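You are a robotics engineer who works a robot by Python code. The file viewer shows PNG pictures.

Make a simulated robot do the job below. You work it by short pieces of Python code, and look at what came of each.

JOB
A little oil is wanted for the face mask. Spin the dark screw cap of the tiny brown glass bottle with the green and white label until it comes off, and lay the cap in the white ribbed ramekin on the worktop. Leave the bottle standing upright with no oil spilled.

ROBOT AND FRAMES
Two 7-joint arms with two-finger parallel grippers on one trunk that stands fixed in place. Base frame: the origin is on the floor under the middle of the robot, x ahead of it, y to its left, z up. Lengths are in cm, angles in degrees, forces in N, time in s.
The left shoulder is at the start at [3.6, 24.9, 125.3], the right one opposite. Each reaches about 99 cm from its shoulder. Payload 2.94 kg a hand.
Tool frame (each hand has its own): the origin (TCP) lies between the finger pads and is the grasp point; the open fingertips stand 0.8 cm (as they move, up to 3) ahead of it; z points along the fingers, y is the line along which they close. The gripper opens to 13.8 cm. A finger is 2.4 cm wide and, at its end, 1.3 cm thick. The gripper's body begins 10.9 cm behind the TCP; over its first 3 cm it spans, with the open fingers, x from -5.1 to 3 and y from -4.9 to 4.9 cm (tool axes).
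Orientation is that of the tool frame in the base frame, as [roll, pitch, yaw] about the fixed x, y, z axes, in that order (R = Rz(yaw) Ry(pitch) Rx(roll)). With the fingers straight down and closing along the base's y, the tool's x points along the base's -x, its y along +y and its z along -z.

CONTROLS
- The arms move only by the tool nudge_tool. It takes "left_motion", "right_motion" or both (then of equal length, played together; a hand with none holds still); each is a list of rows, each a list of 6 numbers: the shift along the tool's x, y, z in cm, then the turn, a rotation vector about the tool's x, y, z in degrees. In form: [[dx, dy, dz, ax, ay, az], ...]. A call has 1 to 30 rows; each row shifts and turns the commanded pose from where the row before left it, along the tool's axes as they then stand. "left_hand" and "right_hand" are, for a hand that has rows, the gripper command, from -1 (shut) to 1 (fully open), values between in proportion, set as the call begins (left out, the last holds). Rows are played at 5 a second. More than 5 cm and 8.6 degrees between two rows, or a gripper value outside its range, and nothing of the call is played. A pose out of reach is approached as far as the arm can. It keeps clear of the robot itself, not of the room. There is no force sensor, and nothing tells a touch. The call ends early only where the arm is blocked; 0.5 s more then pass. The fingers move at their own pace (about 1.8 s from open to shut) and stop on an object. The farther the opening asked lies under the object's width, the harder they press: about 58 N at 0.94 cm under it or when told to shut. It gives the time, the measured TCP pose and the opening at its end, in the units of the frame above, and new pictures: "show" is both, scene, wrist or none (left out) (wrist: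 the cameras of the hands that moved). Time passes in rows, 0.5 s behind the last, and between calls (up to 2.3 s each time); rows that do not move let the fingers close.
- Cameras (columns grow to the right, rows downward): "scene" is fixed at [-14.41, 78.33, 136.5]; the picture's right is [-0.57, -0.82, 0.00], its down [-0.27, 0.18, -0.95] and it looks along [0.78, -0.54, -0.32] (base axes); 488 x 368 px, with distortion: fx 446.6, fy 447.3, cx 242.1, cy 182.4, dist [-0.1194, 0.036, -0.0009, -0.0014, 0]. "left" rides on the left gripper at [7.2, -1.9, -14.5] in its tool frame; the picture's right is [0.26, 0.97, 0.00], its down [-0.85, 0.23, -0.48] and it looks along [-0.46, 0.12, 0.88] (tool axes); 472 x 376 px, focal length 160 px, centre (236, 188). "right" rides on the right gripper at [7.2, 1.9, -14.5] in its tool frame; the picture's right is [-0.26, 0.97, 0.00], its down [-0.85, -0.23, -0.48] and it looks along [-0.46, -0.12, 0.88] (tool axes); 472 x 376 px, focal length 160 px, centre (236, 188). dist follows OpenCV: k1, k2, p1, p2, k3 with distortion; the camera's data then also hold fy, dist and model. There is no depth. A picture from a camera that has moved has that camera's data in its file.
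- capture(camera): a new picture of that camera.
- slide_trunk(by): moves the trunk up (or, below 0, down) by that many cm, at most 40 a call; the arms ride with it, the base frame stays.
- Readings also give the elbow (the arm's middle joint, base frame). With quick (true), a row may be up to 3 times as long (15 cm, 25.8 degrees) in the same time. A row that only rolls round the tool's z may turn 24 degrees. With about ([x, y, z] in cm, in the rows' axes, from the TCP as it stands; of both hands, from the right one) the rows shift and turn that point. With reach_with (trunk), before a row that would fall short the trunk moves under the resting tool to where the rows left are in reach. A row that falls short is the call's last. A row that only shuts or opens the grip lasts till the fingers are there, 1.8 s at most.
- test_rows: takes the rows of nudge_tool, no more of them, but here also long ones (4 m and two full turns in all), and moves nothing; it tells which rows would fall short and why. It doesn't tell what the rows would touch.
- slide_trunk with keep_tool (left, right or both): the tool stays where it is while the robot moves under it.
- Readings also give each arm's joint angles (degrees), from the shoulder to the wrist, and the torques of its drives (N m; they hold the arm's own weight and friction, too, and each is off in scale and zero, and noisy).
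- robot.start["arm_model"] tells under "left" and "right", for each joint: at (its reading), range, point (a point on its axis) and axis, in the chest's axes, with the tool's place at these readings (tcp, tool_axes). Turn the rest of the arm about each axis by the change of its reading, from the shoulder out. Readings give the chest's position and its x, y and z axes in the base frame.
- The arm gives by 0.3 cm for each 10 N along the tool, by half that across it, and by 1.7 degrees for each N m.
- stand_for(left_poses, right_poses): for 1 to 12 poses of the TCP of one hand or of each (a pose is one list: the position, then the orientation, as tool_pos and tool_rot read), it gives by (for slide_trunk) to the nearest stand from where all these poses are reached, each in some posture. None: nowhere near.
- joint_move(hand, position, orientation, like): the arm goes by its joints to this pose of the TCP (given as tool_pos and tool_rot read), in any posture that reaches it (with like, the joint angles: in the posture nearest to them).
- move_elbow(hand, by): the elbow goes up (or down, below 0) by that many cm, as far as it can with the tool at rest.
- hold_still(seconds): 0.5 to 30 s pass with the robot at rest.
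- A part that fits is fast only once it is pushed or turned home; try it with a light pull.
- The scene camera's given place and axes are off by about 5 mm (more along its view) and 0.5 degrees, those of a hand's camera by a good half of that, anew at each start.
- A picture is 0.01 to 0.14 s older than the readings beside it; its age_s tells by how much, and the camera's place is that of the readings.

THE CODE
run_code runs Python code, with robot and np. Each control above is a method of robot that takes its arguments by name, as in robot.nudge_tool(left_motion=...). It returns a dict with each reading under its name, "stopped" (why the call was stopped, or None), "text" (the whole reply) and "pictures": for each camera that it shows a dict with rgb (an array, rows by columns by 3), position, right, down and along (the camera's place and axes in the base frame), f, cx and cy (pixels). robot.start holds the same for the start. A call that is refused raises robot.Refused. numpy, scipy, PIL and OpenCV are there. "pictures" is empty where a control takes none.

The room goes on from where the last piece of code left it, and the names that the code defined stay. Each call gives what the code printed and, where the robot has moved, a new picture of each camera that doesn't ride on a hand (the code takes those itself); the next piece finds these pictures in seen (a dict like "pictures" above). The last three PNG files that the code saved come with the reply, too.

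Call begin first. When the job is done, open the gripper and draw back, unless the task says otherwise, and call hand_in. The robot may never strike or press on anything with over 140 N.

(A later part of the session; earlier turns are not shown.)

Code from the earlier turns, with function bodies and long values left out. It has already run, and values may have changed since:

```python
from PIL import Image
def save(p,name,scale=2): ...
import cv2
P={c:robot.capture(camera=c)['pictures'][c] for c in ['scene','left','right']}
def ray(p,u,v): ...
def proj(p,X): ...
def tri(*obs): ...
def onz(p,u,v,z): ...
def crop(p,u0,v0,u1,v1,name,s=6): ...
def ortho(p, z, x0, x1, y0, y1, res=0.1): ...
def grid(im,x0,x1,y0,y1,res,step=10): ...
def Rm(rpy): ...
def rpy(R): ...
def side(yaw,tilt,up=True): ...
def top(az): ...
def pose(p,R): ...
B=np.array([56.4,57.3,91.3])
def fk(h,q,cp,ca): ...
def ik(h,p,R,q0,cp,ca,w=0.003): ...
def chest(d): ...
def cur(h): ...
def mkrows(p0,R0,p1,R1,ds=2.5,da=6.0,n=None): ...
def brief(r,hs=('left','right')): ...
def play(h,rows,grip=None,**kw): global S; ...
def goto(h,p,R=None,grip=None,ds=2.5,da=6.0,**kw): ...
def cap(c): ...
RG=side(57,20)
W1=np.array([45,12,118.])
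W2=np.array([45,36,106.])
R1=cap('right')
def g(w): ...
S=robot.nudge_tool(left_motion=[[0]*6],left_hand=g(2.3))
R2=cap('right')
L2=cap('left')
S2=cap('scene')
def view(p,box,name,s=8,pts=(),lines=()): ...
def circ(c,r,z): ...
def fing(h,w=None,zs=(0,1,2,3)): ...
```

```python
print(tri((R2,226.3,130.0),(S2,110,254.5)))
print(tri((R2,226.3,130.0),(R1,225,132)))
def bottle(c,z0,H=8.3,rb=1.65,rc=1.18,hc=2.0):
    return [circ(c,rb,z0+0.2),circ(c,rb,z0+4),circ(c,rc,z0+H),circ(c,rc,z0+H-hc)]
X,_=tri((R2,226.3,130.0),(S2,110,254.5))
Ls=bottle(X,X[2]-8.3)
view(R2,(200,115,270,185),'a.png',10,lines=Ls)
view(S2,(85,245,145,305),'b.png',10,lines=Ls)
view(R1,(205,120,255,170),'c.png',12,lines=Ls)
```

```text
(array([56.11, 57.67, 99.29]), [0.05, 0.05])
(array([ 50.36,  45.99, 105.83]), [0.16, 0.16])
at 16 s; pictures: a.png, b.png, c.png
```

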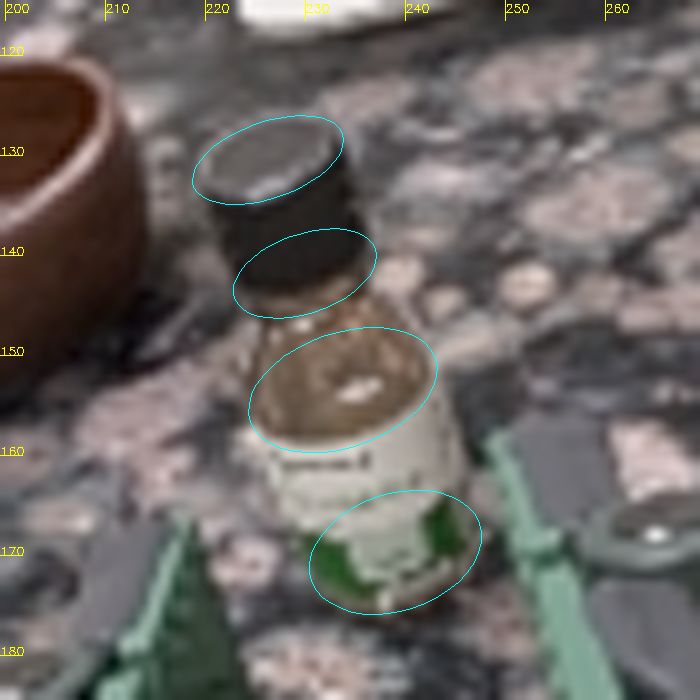

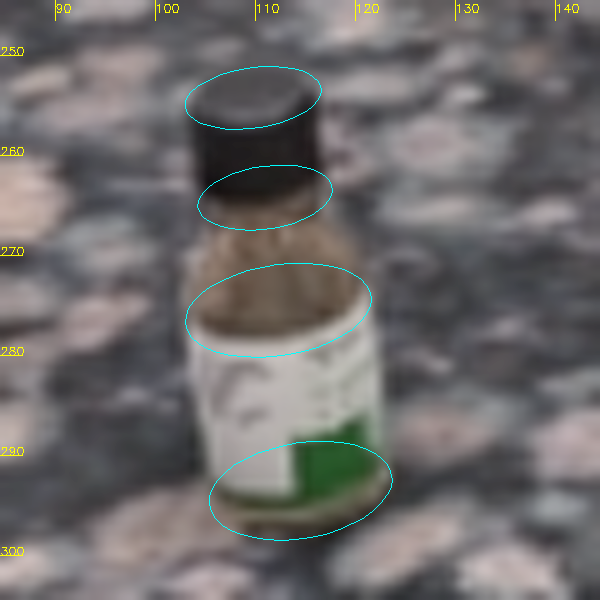

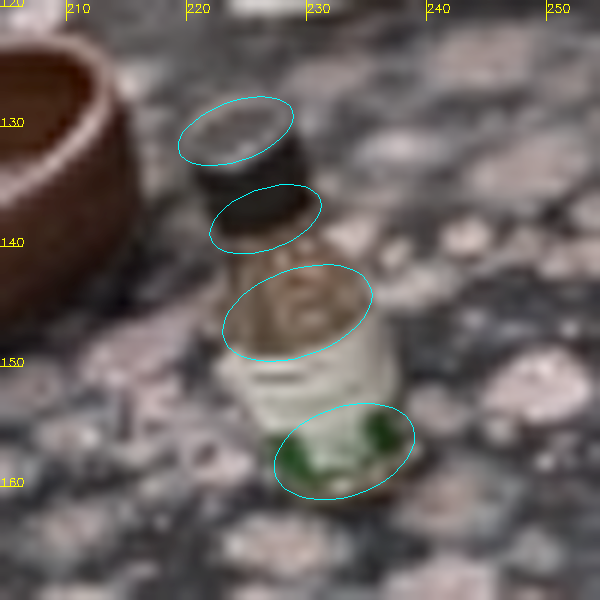

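```python
def ncc(a,b):
    a=cv2.GaussianBlur(a.mean(2),(0,0),2);b=cv2.GaussianBlur(b.mean(2),(0,0),2)
    a=a-a.mean();b=b-b.mean();return (a*b).sum()/np.sqrt((a*a).sum()*(b*b).sum())
def shift(a,b):
    a=cv2.GaussianBlur(a.mean(2).astype('f4'),(0,0),2);b=cv2.GaussianBlur(b.mean(2).astype('f4'),(0,0),2)
    m=20;res=cv2.matchTemplate(a,b[m:-m,m:-m],cv2.TM_CCOEFF_NORMED);_,mx,_,loc=cv2.minMaxLoc(res);return round(mx,2),(-(loc[1]-m)*0.1,-(loc[0]-m)*0.1)
box=(60,72,45,55)
for z in (90.5,91,91.5):
    o={k:ortho(p,z,*box) for k,p in dict(R0=P['right'],R1=R1,R2=R2,L=P['left'],S=P['scene']).items()}
    print(z,{k:shift(o[k],o['R2']) for k in o if k!='R2'})
B=np.array([56.1,57.6,91.0])
G=B+[0,0,2.9]
S=robot.nudge_tool(right_motion=[[0]*6],right_hand=g(7))
goto('right',G-6.0*RG[:,2],RG,ds=1.5)
R3=cap('right');S3=cap('scene')
Ls=bottle(B,91,8.3,1.67,1.1,1.65)
view(R3,(180,110,300,230),'a.png',7,lines=Ls,pts=fing('right'))
view(S3,(85,215,205,305),'b.png',7,lines=Ls,pts=fing('right'))
```

```text
90.5 {'R0': (0.97, (-0.9, 0.2)), 'R1': (0.99, (-0.2, 0.0)), 'L': (0.94, (-0.6000000000000001, -0.9)), 'S': (0.93, (0.6000000000000001, -0.5))}
91 {'R0': (0.97, (-0.7000000000000001, 0.0)), 'R1': (0.99, (-0.1, -0.1)), 'L': (0.93, (-0.4, -0.5)), 'S': (0.87, (0.2, 0.1))}
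91.5 {'R0': (0.98, (-0.4, -0.1)), 'R1': (0.99, (-0.1, -0.2)), 'L': (0.93, (-0.2, -0.1)), 'S': (0.81, (-0.2, 0.7000000000000001))}
t 18.8 stopped None chest [6.9, 0.1, 105.57]
right [53.12, 52.91, 95.93] [179.1, -70.0, 57.8] w 6.97 q [128.1, -7.8, -87.4, 59.9, -135.9, 32.3, 81.4] tq [18.39, 16.27, 9.08, -4.89, -0.59, -0.1, -0.07] elb [38.75, 0.28, 116.99]
at 19 s; pictures: scene, a.png, b.png
```

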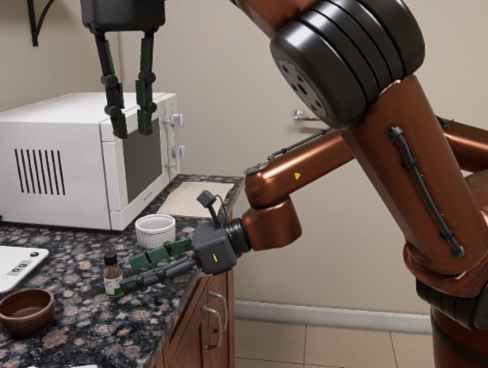

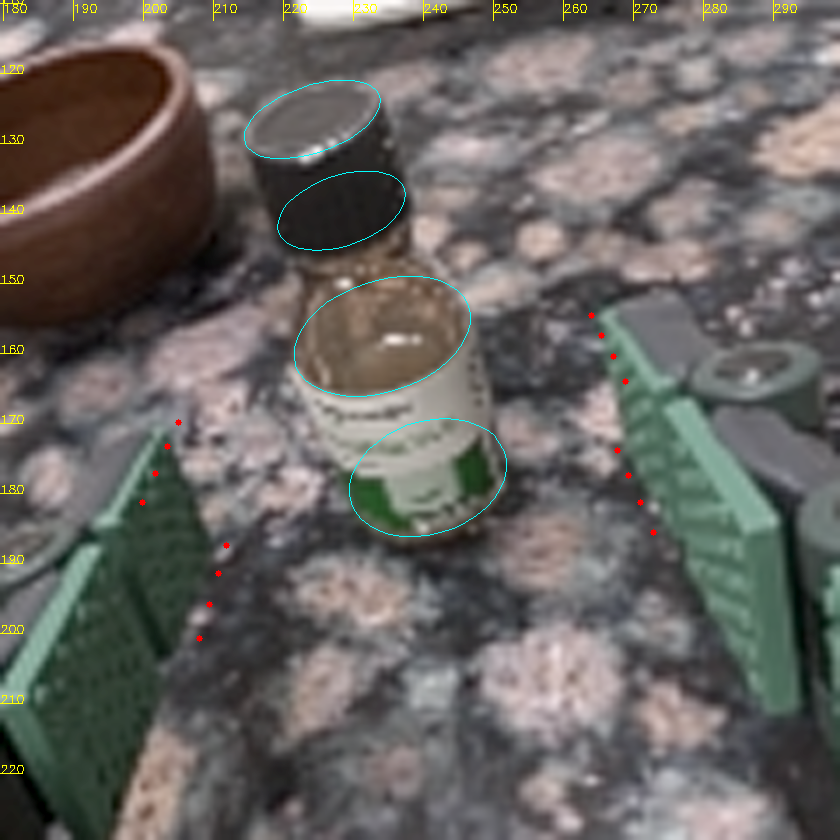

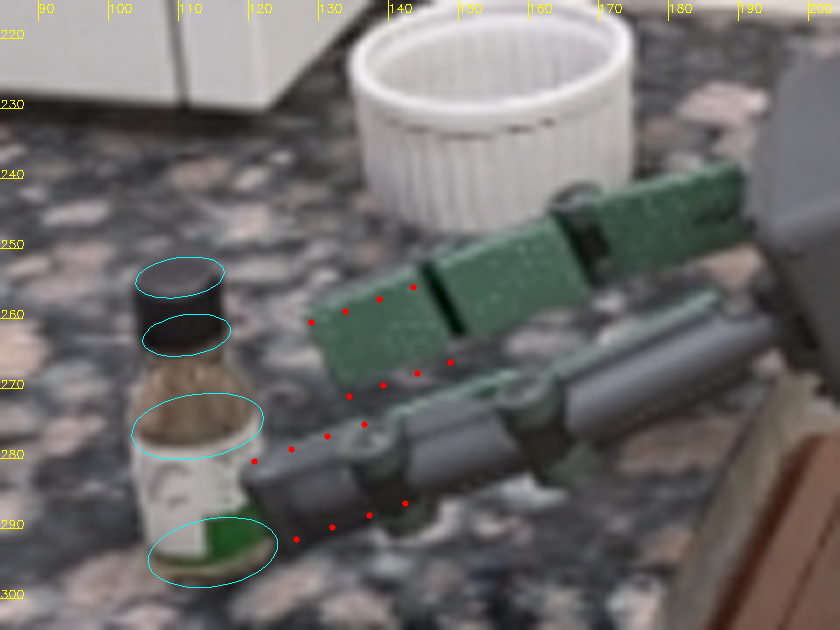

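```python
goto('right',G-1.3*RG[:,2],RG,ds=0.8)
S=robot.nudge_tool(right_motion=[[0]*6],right_hand=g(4.4));brief(S,('right',))
R4=cap('right');S4=cap('scene')
view(R4,(180,110,300,230),'a.png',7,lines=Ls,pts=fing('right'))
view(S4,(85,215,205,305),'b.png',7,lines=Ls,pts=fing('right'))
p,R=cur('right');print(R.T@(G-p))
```

```text
t 20.4 stopped None chest [6.91, 0.14, 105.57]
right [55.4, 56.47, 94.28] [-179.4, -69.8, 56.4] w 7.01 q [125.6, -15.9, -88.5, 41.6, -124.7, 24.4, 67.1] tq [18.4, 15.55, 6.95, -5.16, -0.12, -0.7, -0.08] elb [36.53, 3.25, 112.71]
t 21.1 stopped None chest [6.9, 0.12, 105.57]
right [55.36, 56.47, 94.3] [-179.4, -69.7, 56.5] w 4.37 q [125.6, -16.0, -88.5, 41.6, -124.5, 24.4, 66.9] tq [20.0, 16.29, 7.11, -4.88, -0.03, -0.59, -0.14] elb [36.3, 3.24, 112.9]
[0.09345886 0.00810626 1.40559586]
at 21 s; pictures: scene, a.png, b.png
```

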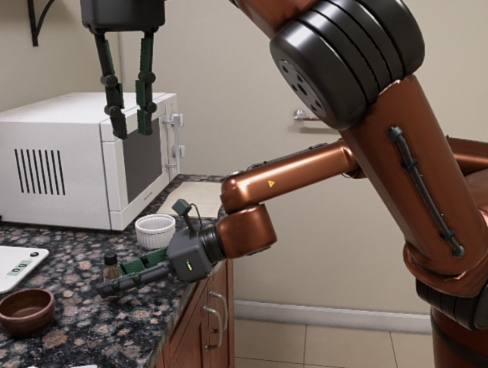

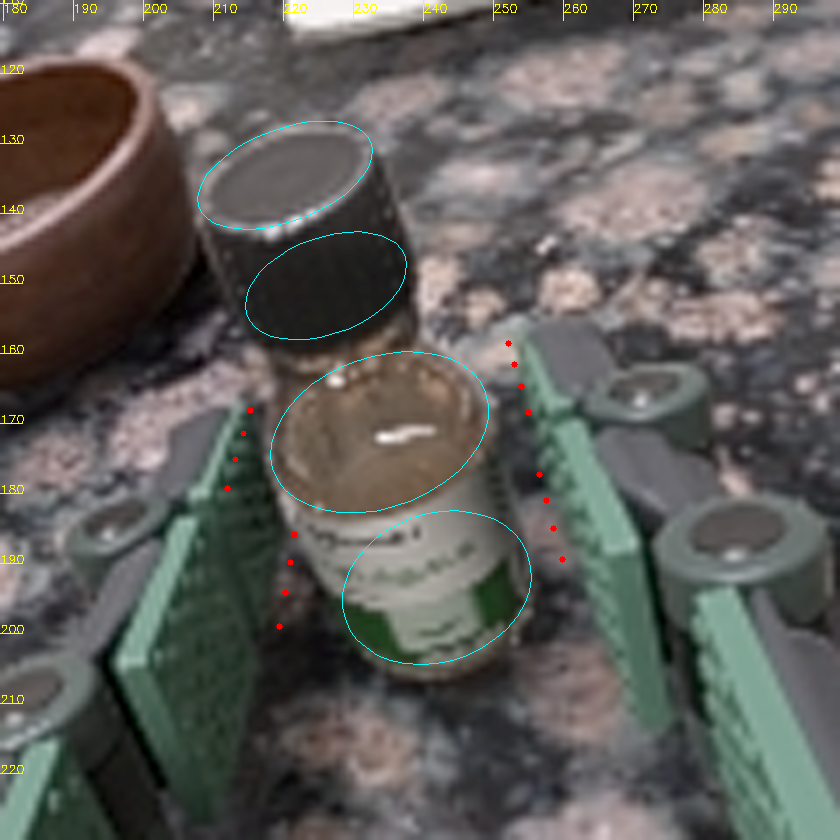

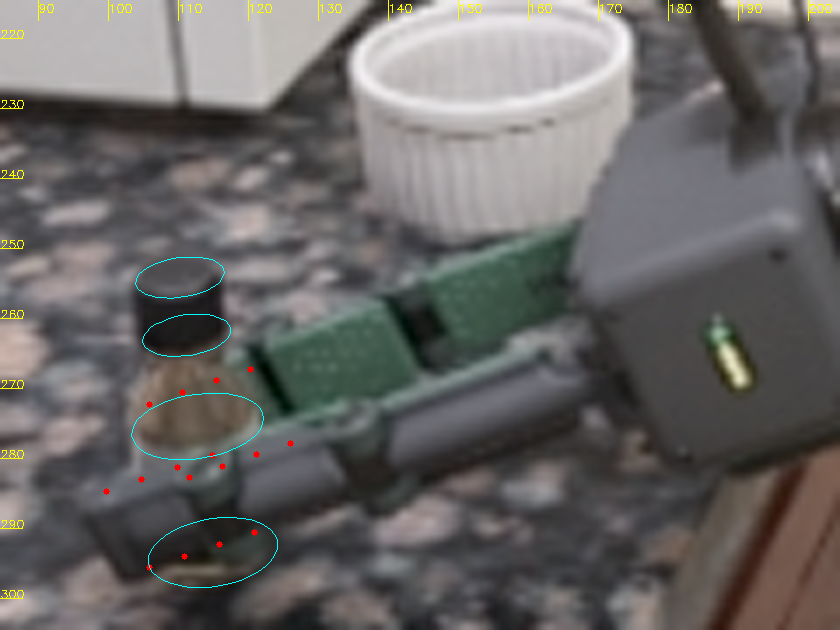

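```python
for w in (3.6,3.0,2.2):
    S=robot.nudge_tool(right_motion=[[0]*6]*2,right_hand=g(w));brief(S,('right',))
R5=cap('right');S5=cap('scene')
view(R5,(180,110,300,230),'a.png',7,lines=Ls,pts=fing('right'))
view(S5,(85,215,205,305),'b.png',7,lines=Ls,pts=fing('right'))
```

```text
t 22.0 stopped None chest [6.9, 0.12, 105.57]
right [55.37, 56.48, 94.31] [-179.5, -69.7, 56.5] w 3.56 q [125.6, -16.0, -88.4, 41.4, -124.2, 24.4, 66.5] tq [19.26, 15.35, 6.97, -4.97, -0.08, -0.57, -0.1] elb [36.3, 3.24, 112.9]
t 22.8 stopped None chest [6.91, 0.13, 105.57]
right [55.36, 56.5, 94.31] [-179.5, -69.5, 56.5] w 3.04 q [125.6, -16.0, -88.4, 41.3, -123.9, 24.4, 66.2] tq [19.51, 15.85, 7.49, -5.17, -0.05, -0.73, -0.11] elb [36.31, 3.35, 113.08]
t 23.7 stopped None chest [6.91, 0.13, 105.57]
right [55.37, 56.51, 94.3] [-179.6, -70.0, 56.7] w 3.04 q [125.6, -16.0, -88.5, 41.7, -125.4, 24.4, 67.8] tq [19.36, 15.43, 7.43, -5.36, -0.03, -0.64, -0.11] elb [36.31, 3.35, 113.08]
at 24 s; pictures: scene, a.png, b.png
```

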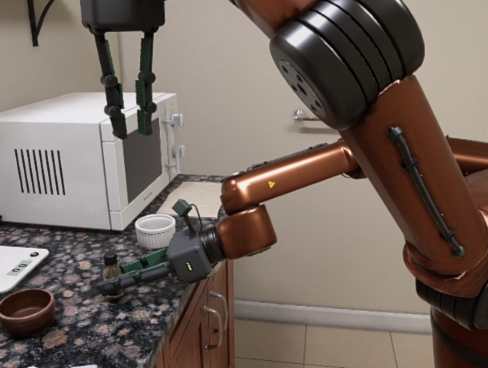

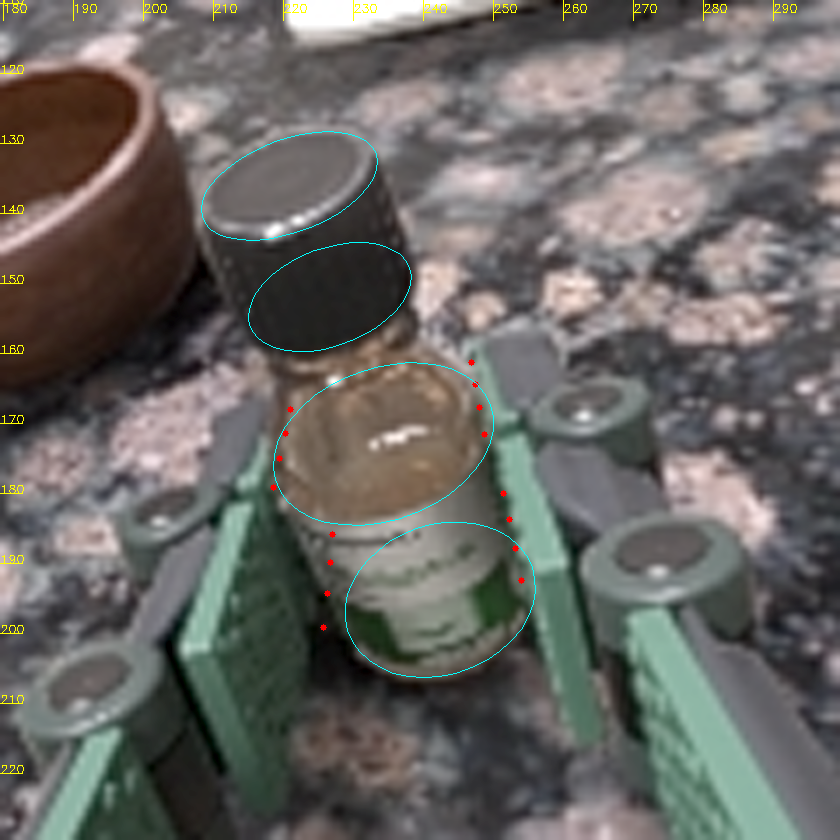

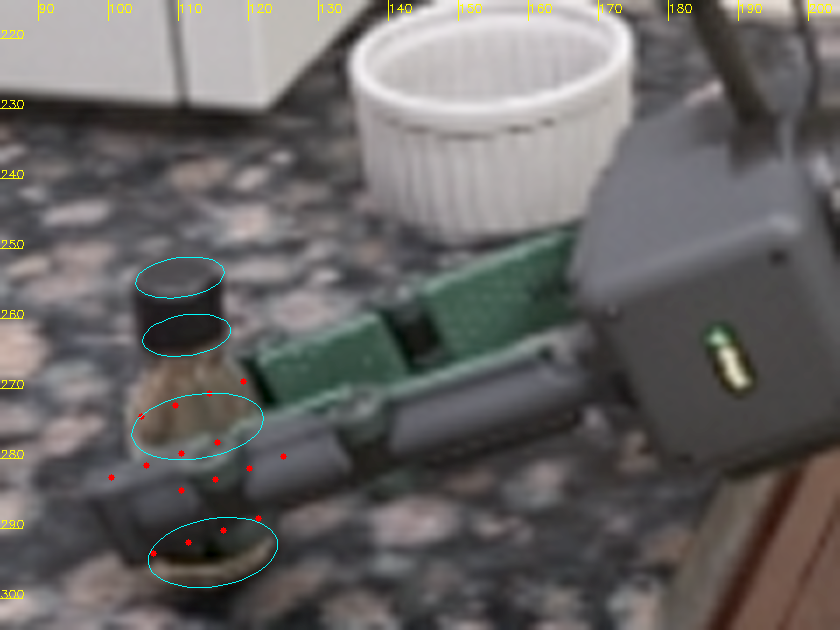

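```python
goto('left',[56.1,57.6,116],top(180),grip=g(4.2))
goto('left',[56.1,57.6,105.5],top(180),ds=1.5)
print(robot.test_rows(left_motion=[[0,0,4.6,0,0,0]]+[[0,0,0,0,0,20]]*9)['text'])
print(robot.test_rows(left_motion=[[0,0,4.6,0,0,0]]+[[0,0,0,0,0,-20]]*9)['text'])
La=cap('left');Ra=cap('right');Sa=cap('scene')
view(La,(180,110,300,230),'a.png',7,lines=Ls,pts=fing('left'))
view(Ra,(150,40,300,200),'b.png',6,lines=Ls,pts=fing('left'))
view(Sa,(70,190,170,300),'c.png',7,lines=Ls,pts=fing('left'))
```

```text
t 25.7 stopped None chest [6.91, 0.06, 105.38]
left [56.06, 57.51, 115.95] [179.9, 0.0, -179.8] w 4.2 q [-19.3, 141.7, 32.7, 59.3, 134.1, -104.0, -1.9] tq [13.65, 11.93, 6.96, -5.78, -1.18, -0.1, -0.1] elb [23.46, 47.28, 131.07]
t 27.6 stopped None chest [6.92, 0.06, 105.38]
left [56.26, 57.61, 105.61] [179.9, 0.0, 179.7] w 4.24 q [-17.8, 133.6, 28.8, 77.7, 129.7, -91.4, 4.5] tq [13.35, 13.9, 9.25, -5.86, -1.19, -0.09, -0.08] elb [20.98, 51.27, 128.43]
every row is in reach
every row is in reach
at 28 s; pictures: scene, a.png, b.png, c.png
```

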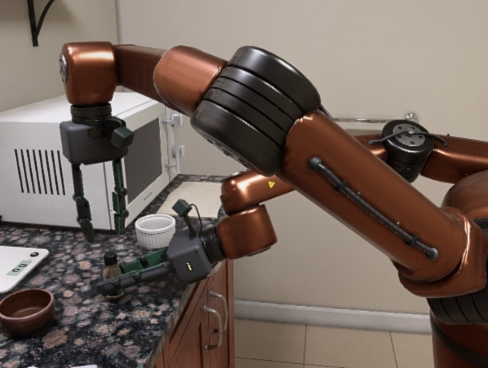

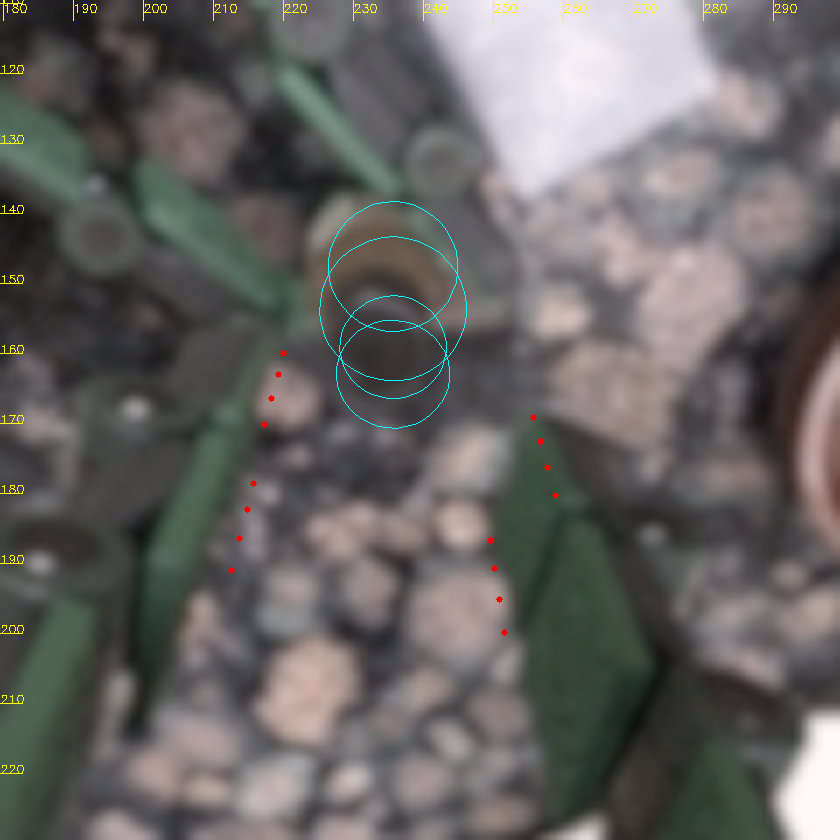

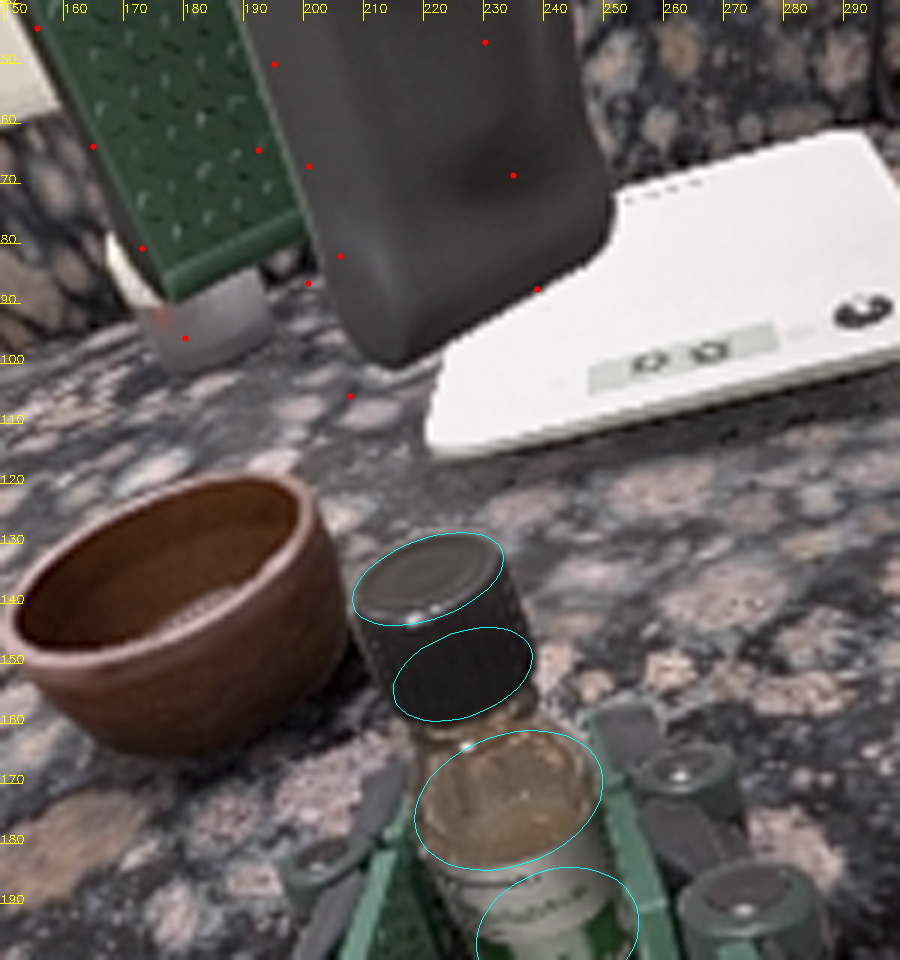

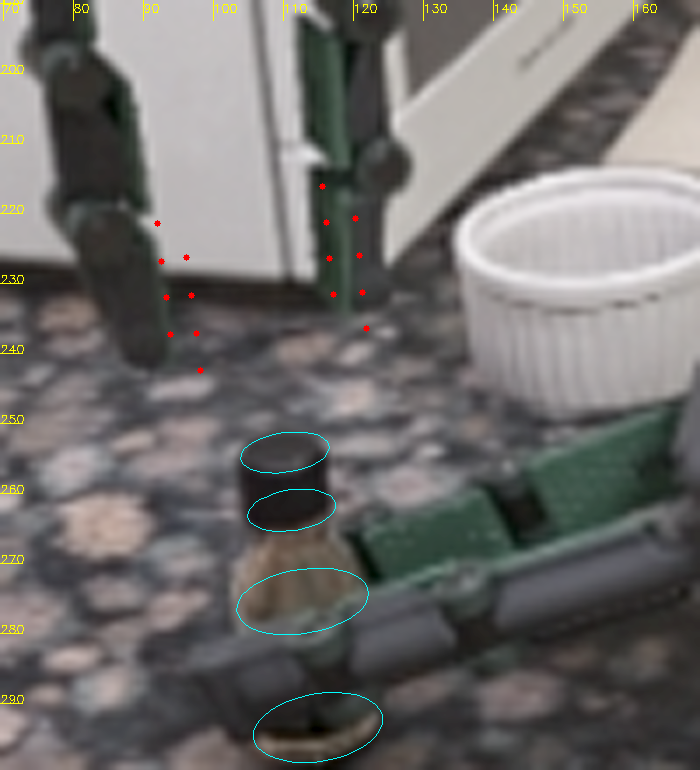

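```python
C=np.array([55.7,57.25])
obs=[]
for az in (180,100,20):
    goto('left',[C[0],C[1],103.2],top(az),ds=1,da=8)
    obs.append((az,cap('left'),cap('right'),cap('scene'),dict(S)))
def strip(ims,name): Image.fromarray(np.concatenate([np.array(Image.open(i)) for i in ims],1)).save(name)
L2s=bottle(C,90.7,8.3,1.67,1.1,1.65)
for k,(nm,box,s,ls) in enumerate([('a',(210,135,265,195),9,L2s),('b',(165,70,280,190),4,Ls),('c',(85,215,135,285),9,Ls)]):
    for i,o in enumerate(obs):
        Sb=S;S=o[4];view(o[1+k],box,'/tmp/t%d.png'%i,s,lines=ls[2:3],pts=fing('left'));S=Sb
    strip(['/tmp/t%d.png'%i for i in range(3)],nm+'.png')
```

```text
t 28.7 stopped None chest [6.92, 0.06, 105.38]
left [55.8, 57.16, 103.23] [179.9, -0.1, -179.9] w 4.24 q [-16.6, 131.4, 27.4, 82.7, 128.0, -88.8, 7.4] tq [12.09, 14.82, 9.77, -6.25, -1.08, -0.24, -0.09] elb [20.21, 52.28, 127.86]
t 31.4 stopped None chest [6.91, 0.07, 105.38]
left [55.54, 57.36, 103.15] [179.7, -0.2, 99.6] w 4.24 q [-21.9, 126.9, 38.0, 83.7, 122.4, -92.5, -70.0] tq [12.7, 13.52, 10.16, -4.61, -1.24, -0.24, -0.19] elb [19.89, 53.74, 125.4]
t 33.8 stopped None chest [6.92, 0.07, 105.38]
left [55.69, 57.39, 103.23] [179.9, 0.3, 20.3] w 4.24 q [-27.5, 126.0, 45.1, 82.3, 121.0, -94.6, -149.1] tq [12.46, 13.04, 10.97, -4.16, -1.07, -0.24, -0.12] elb [20.43, 54.38, 125.04]
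at 34 s; pictures: scene, t1.png, t2.png, c.png
```

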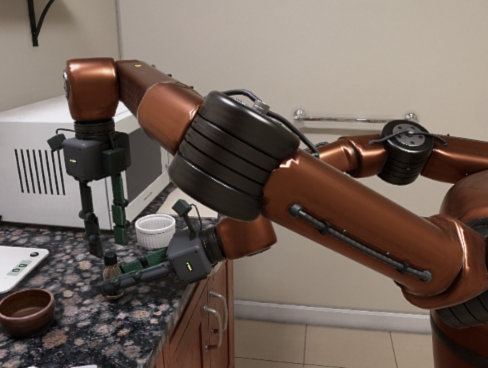

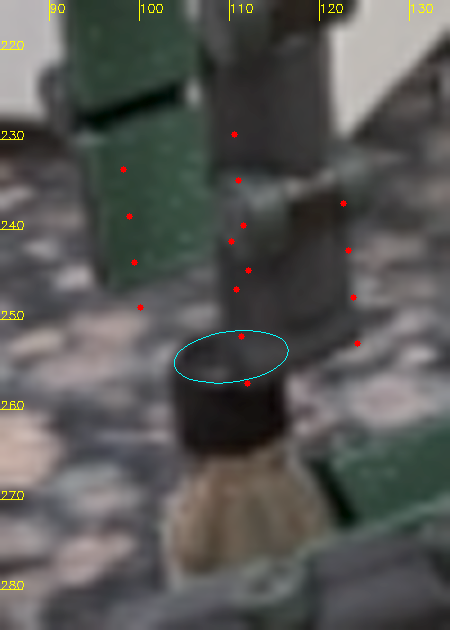

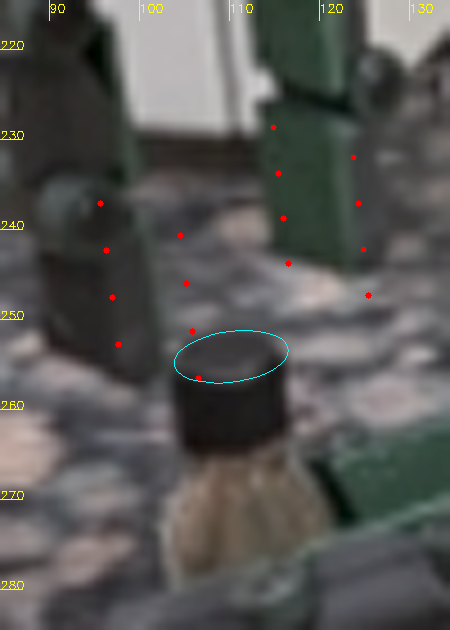

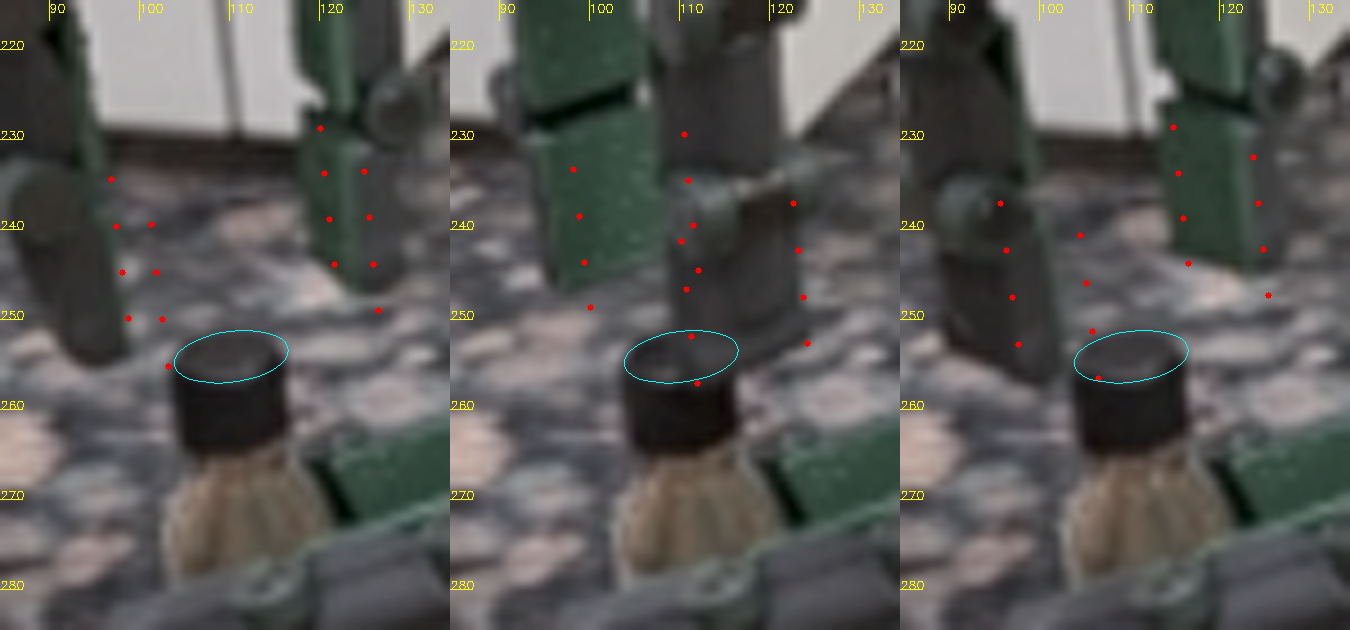

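View /workdir/runs/start0/a.png

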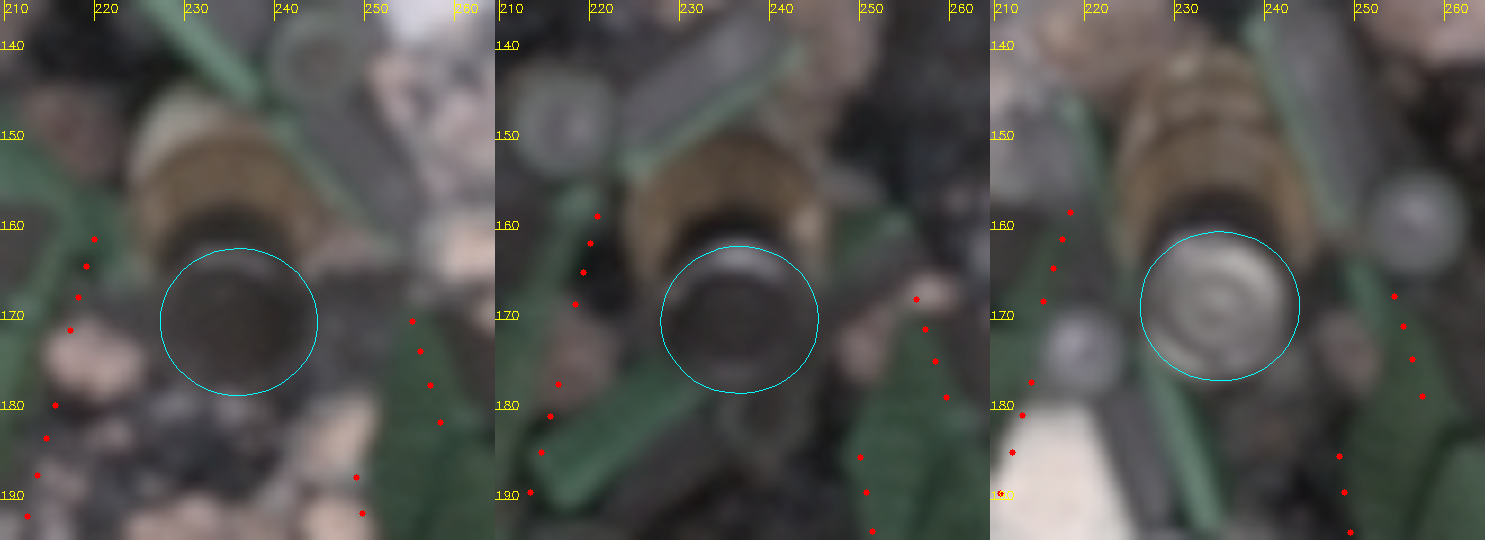

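View /workdir/runs/start0/b.png

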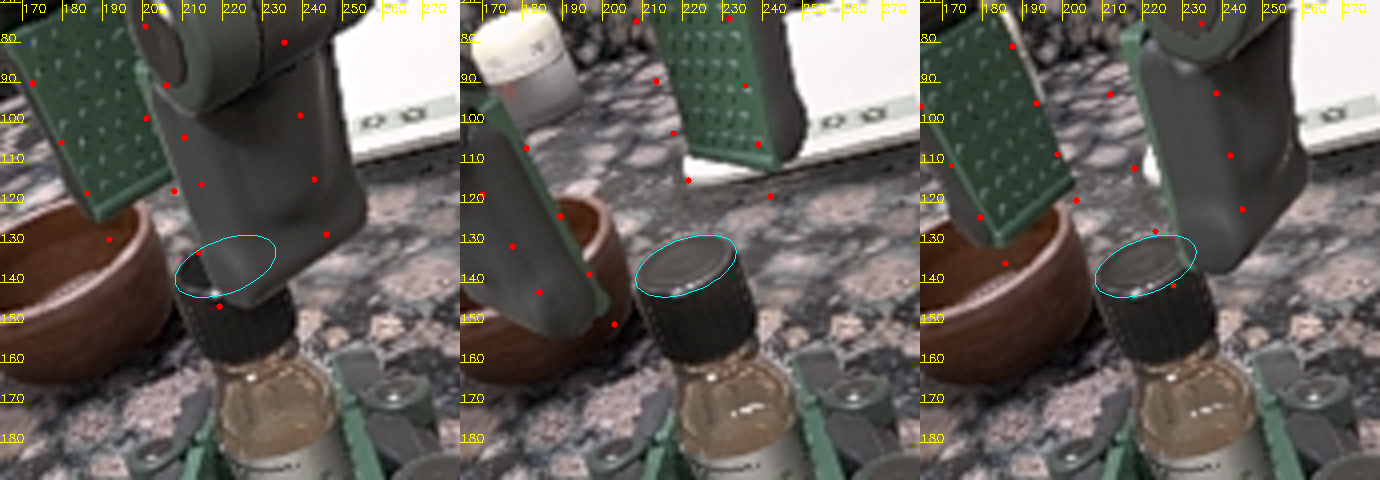

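```python
C=np.array([55.7,57.2])
goto('left',[C[0],C[1],100.75],top(15),ds=0.6,grip=g(3.4))
def look(tag=''):
    global La,Ra,Sa
    La=cap('left');Ra=cap('right');Sa=cap('scene')
    a=[]
    for p,box,s in ((La,(200,135,275,215),7),(Ra,(185,105,275,217),5),(Sa,(85,230,135,300),8)):
        u0,v0,u1,v1=box
        im=cv2.resize(p['rgb'][v0:v1,u0:u1],None,fx=s,fy=s,interpolation=cv2.INTER_CUBIC);a.append((255*(im/255.)**0.7).astype('u1'))
    im=np.concatenate(a,1);Image.fromarray(im).save('look%s.png'%tag);return im
look();
```

```text
t 35.3 stopped None chest [6.92, 0.06, 105.38]
left [55.79, 56.95, 100.73] [179.6, -0.1, 14.9] w 3.4 q [-28.6, 124.4, 44.7, 85.8, 119.8, -91.4, -152.8] tq [12.84, 11.7, 11.05, -4.44, -1.12, -0.13, -0.11] elb [19.78, 55.14, 124.19]
at 35 s; pictures: scene, look.png
```

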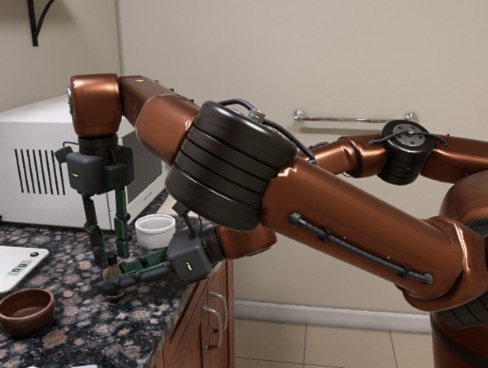

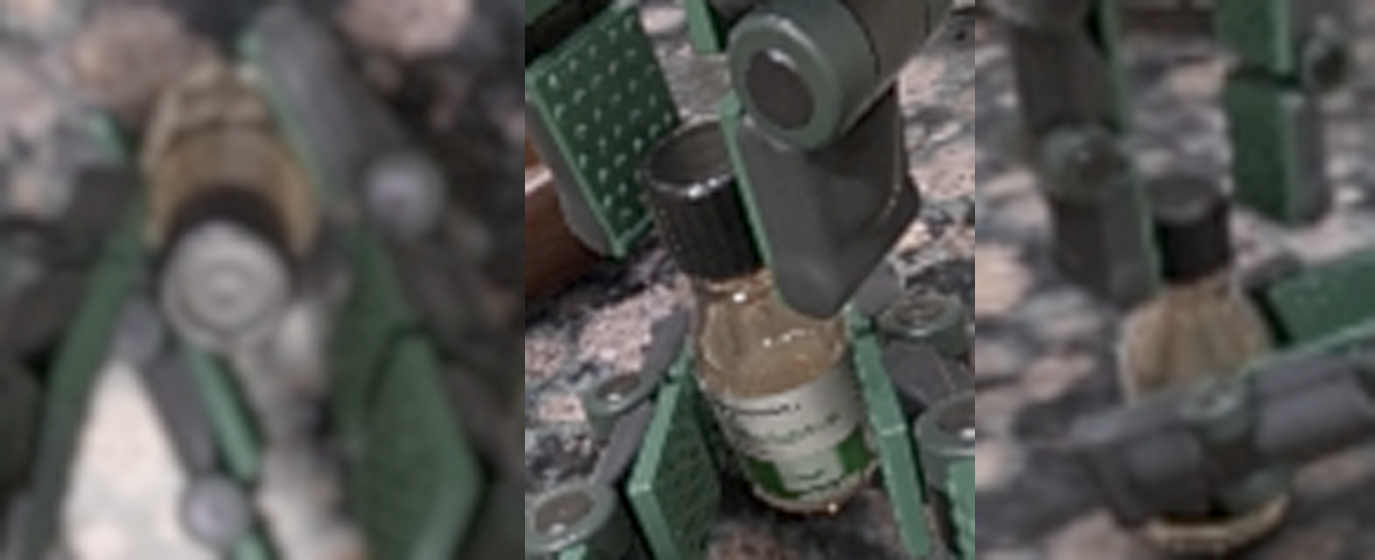

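```python
goto('left',[C[0],C[1],100.7],top(15),ds=0.6)
S=robot.nudge_tool(left_motion=[[0]*6]*2,left_hand=g(2.6));brief(S)
look();
```

```text
t 36.0 stopped None chest [6.91, 0.07, 105.38]
left [55.63, 57.27, 100.73] [-179.8, -0.1, 15.0] w 3.4 q [-28.5, 124.4, 44.5, 86.0, 119.2, -91.6, -152.8] tq [12.52, 12.06, 11.05, -4.54, -1.13, -0.22, -0.17] elb [19.9, 55.15, 124.04]
t 36.8 stopped None chest [6.92, 0.07, 105.38]
left [55.64, 57.3, 100.73] [-179.9, -0.1, 15.0] w 2.6 q [-28.5, 124.4, 44.5, 85.8, 119.3, -91.6, -152.9] tq [12.16, 12.88, 10.77, -4.35, -1.17, -0.17, -0.12] elb [19.88, 55.38, 123.89]
right [55.37, 56.51, 94.3] [-179.5, -70.0, 56.6] w 3.04 q [126.8, -16.0, -89.8, 41.8, -124.3, 24.0, 68.8] tq [18.9, 16.13, 6.91, -5.72, -0.05, -0.54, -0.14] elb [36.56, 3.68, 113.21]
at 37 s; pictures: scene, look.png
```

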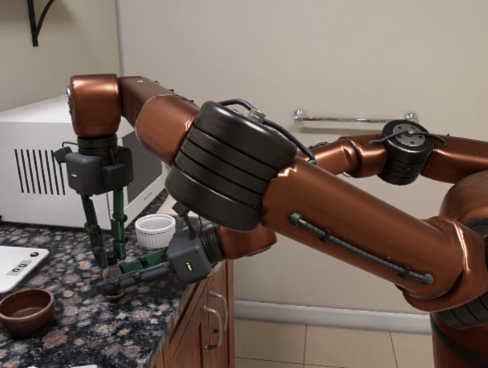

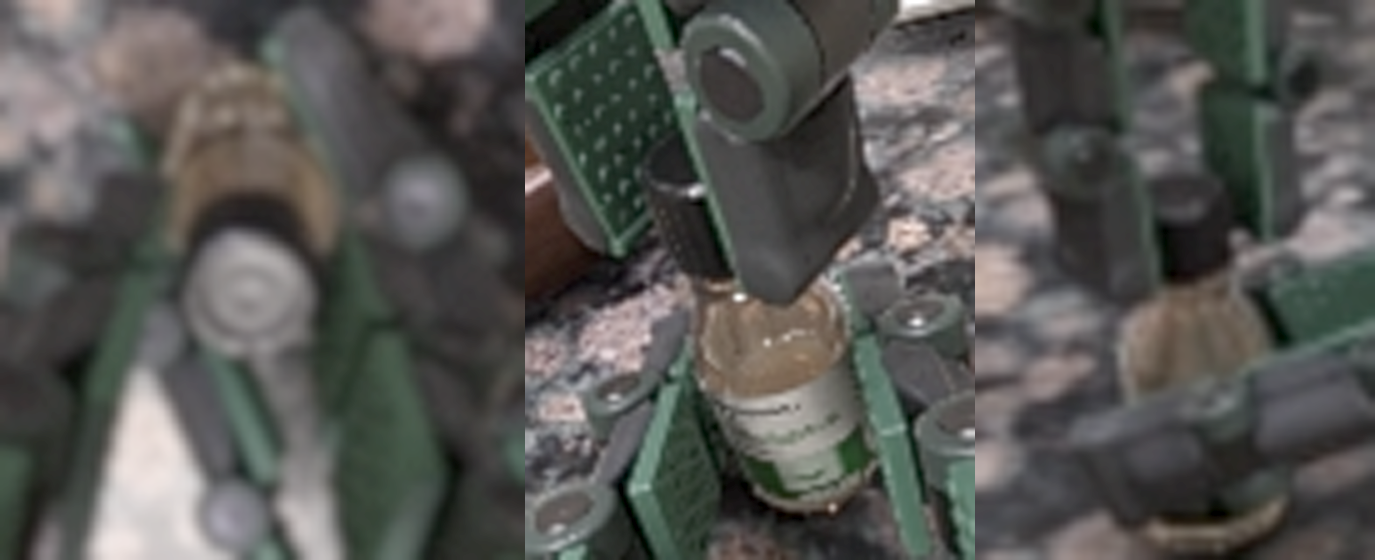

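```python
S=robot.nudge_tool(left_motion=[[0]*6]*2,left_hand=g(1.9));brief(S)
S=robot.nudge_tool(left_motion=[[0]*6]*2,left_hand=g(1.1));brief(S)
im0=look();R_before=Ra
```

```text
t 37.7 stopped None chest [6.91, 0.07, 105.38]
left [55.62, 57.26, 100.72] [-179.8, 0.0, 14.9] w 2.38 q [-28.5, 124.4, 44.5, 85.8, 119.4, -91.7, -153.0] tq [11.8, 12.42, 10.6, -4.72, -1.42, -0.12, -0.09] elb [19.88, 55.38, 123.89]
right [55.36, 56.52, 94.3] [-179.6, -70.0, 56.7] w 3.04 q [126.8, -16.0, -89.8, 41.7, -124.1, 24.0, 68.6] tq [18.72, 16.37, 6.78, -5.68, -0.06, -0.39, -0.16] elb [36.56, 3.68, 113.21]
t 38.7 stopped None chest [6.91, 0.07, 105.38]
left [55.62, 57.27, 100.72] [-179.8, 0.0, 14.9] w 2.38 q [-28.6, 124.5, 44.5, 85.7, 119.5, -91.7, -153.1] tq [12.17, 12.05, 10.54, -4.82, -1.41, -0.11, -0.1] elb [19.95, 55.27, 124.1]
right [55.36, 56.52, 94.3] [-179.6, -69.9, 56.7] w 3.04 q [126.8, -16.0, -89.8, 41.7, -123.9, 24.0, 68.4] tq [18.42, 16.35, 6.46, -4.95, 0.04, -0.34, -0.14] elb [36.56, 3.68, 113.21]
at 39 s; pictures: scene, look.png
```

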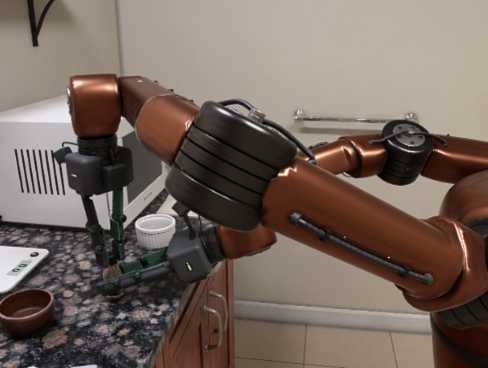

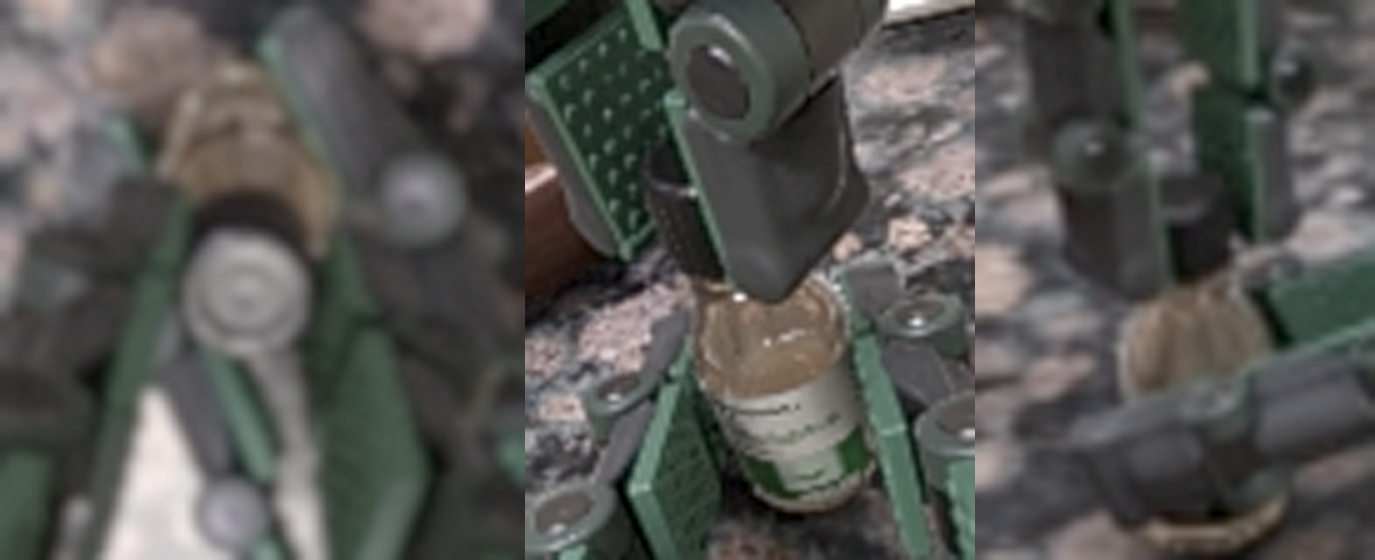

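```python
turned=0
def turn(deg,step=5,pitch=0.3):
    global S,turned
    n=int(round(deg/step))
    r=play('left',[[0,0,-pitch*step/360,0,0,-step]]*n);turned+=n*step;brief(r);print('turned',turned)
turn(10,2.5)
turn(40)
look();
```

```text
t 39.9 stopped None chest [6.91, 0.05, 105.38]
left [55.72, 57.34, 100.68] [-180.0, 0.2, 24.3] w 2.38 q [-28.1, 124.9, 43.6, 85.4, 120.2, -91.5, -144.0] tq [11.44, 12.07, 9.66, -5.31, -1.85, 0.57, 0.41] elb [19.92, 55.21, 124.01]
right [55.36, 56.46, 94.3] [-179.4, -69.8, 57.3] w 3.04 q [126.3, -15.5, -89.9, 41.7, -122.2, 22.8, 66.1] tq [18.75, 15.21, 6.57, -5.09, 0.18, -0.12, 0.06] elb [36.59, 3.42, 113.29]
turned 10.0
t 42.0 stopped None chest [6.91, 0.04, 105.38]
left [55.62, 57.08, 100.75] [-179.9, -0.1, 65.2] w 2.38 q [-24.8, 125.8, 39.1, 85.7, 121.4, -90.1, -103.5] tq [11.19, 11.6, 8.68, -4.82, -1.67, -0.91, -0.03] elb [19.84, 54.93, 125.04]
right [55.36, 56.67, 94.35] [-179.5, -70.0, 56.9] w 3.04 q [126.7, -15.9, -89.8, 41.7, -123.9, 23.8, 68.2] tq [18.99, 18.07, 6.17, -5.82, 0.02, 0.07, -0.11] elb [36.57, 3.36, 113.82]
turned 50.0
at 42 s; pictures: scene, look.png
```

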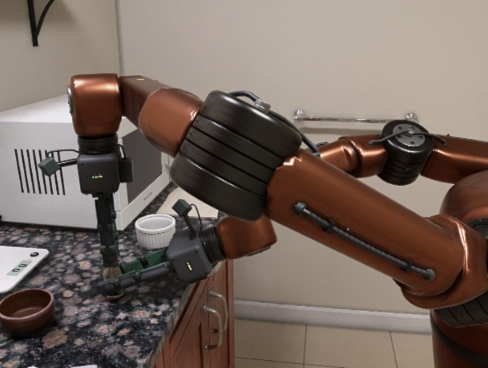

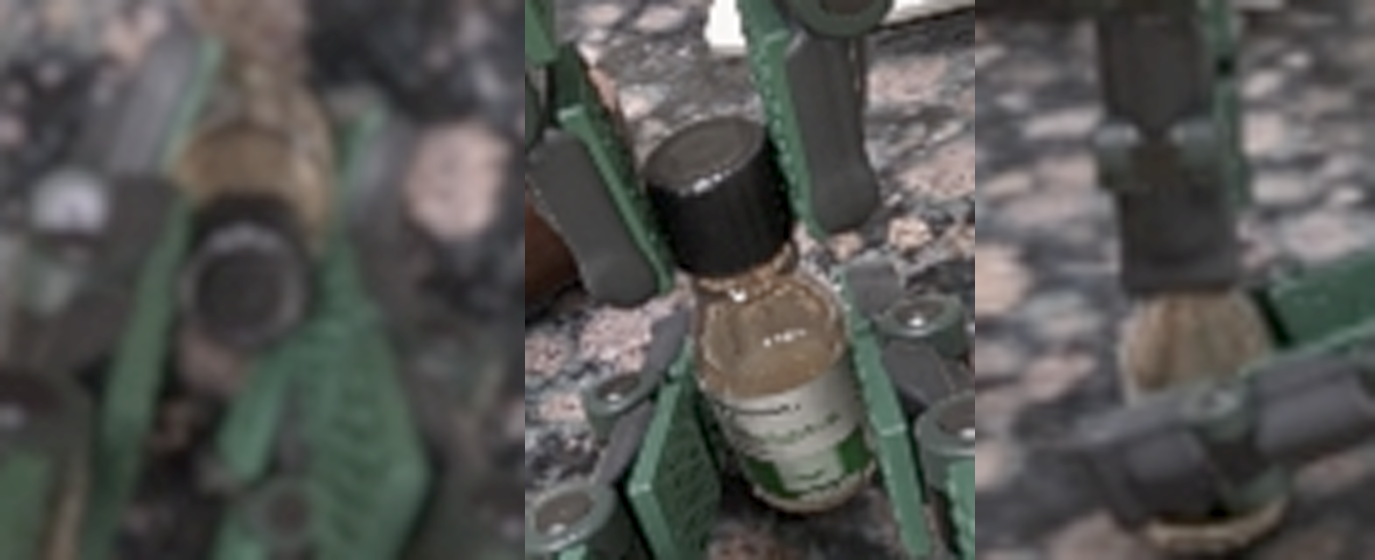

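```python
turn(90);look('1');
turn(90);look('2');
```

```text
t 46.5 stopped None chest [6.78, 0.17, 105.51]
left [55.7, 57.27, 100.94] [179.6, 0.5, 155.1] w 2.38 q [-20.4, 127.9, 31.9, 85.7, 124.1, -87.3, -15.1] tq [10.42, 12.25, 7.65, -4.09, -1.09, -1.59, -0.04] elb [19.76, 53.84, 126.17]
right [55.16, 56.79, 94.44] [179.9, -70.0, 57.3] w 3.04 q [126.6, -16.1, -90.0, 41.7, -124.5, 23.7, 68.8] tq [18.96, 19.15, 5.78, -7.55, -0.34, 0.46, 0.02] elb [36.11, 3.64, 113.42]
turned 140.0
t 50.5 stopped None chest [6.86, 0.04, 105.42]
left [55.64, 57.38, 101.03] [180.0, 0.6, -115.1] w 2.38 q [-14.8, 133.4, 20.4, 84.9, 130.5, -83.1, 70.7] tq [10.49, 13.85, 7.76, -2.89, 0.13, -0.93, -0.08] elb [20.26, 51.74, 128.54]
right [55.16, 56.5, 94.29] [-179.3, -70.1, 56.6] w 3.04 q [126.7, -15.9, -89.8, 42.1, -124.7, 23.9, 69.2] tq [18.96, 18.85, 6.15, -7.02, -0.51, 0.04, -0.11] elb [36.4, 3.33, 113.24]
turned 230.0
at 51 s; pictures: scene, look1.png, look2.png
```

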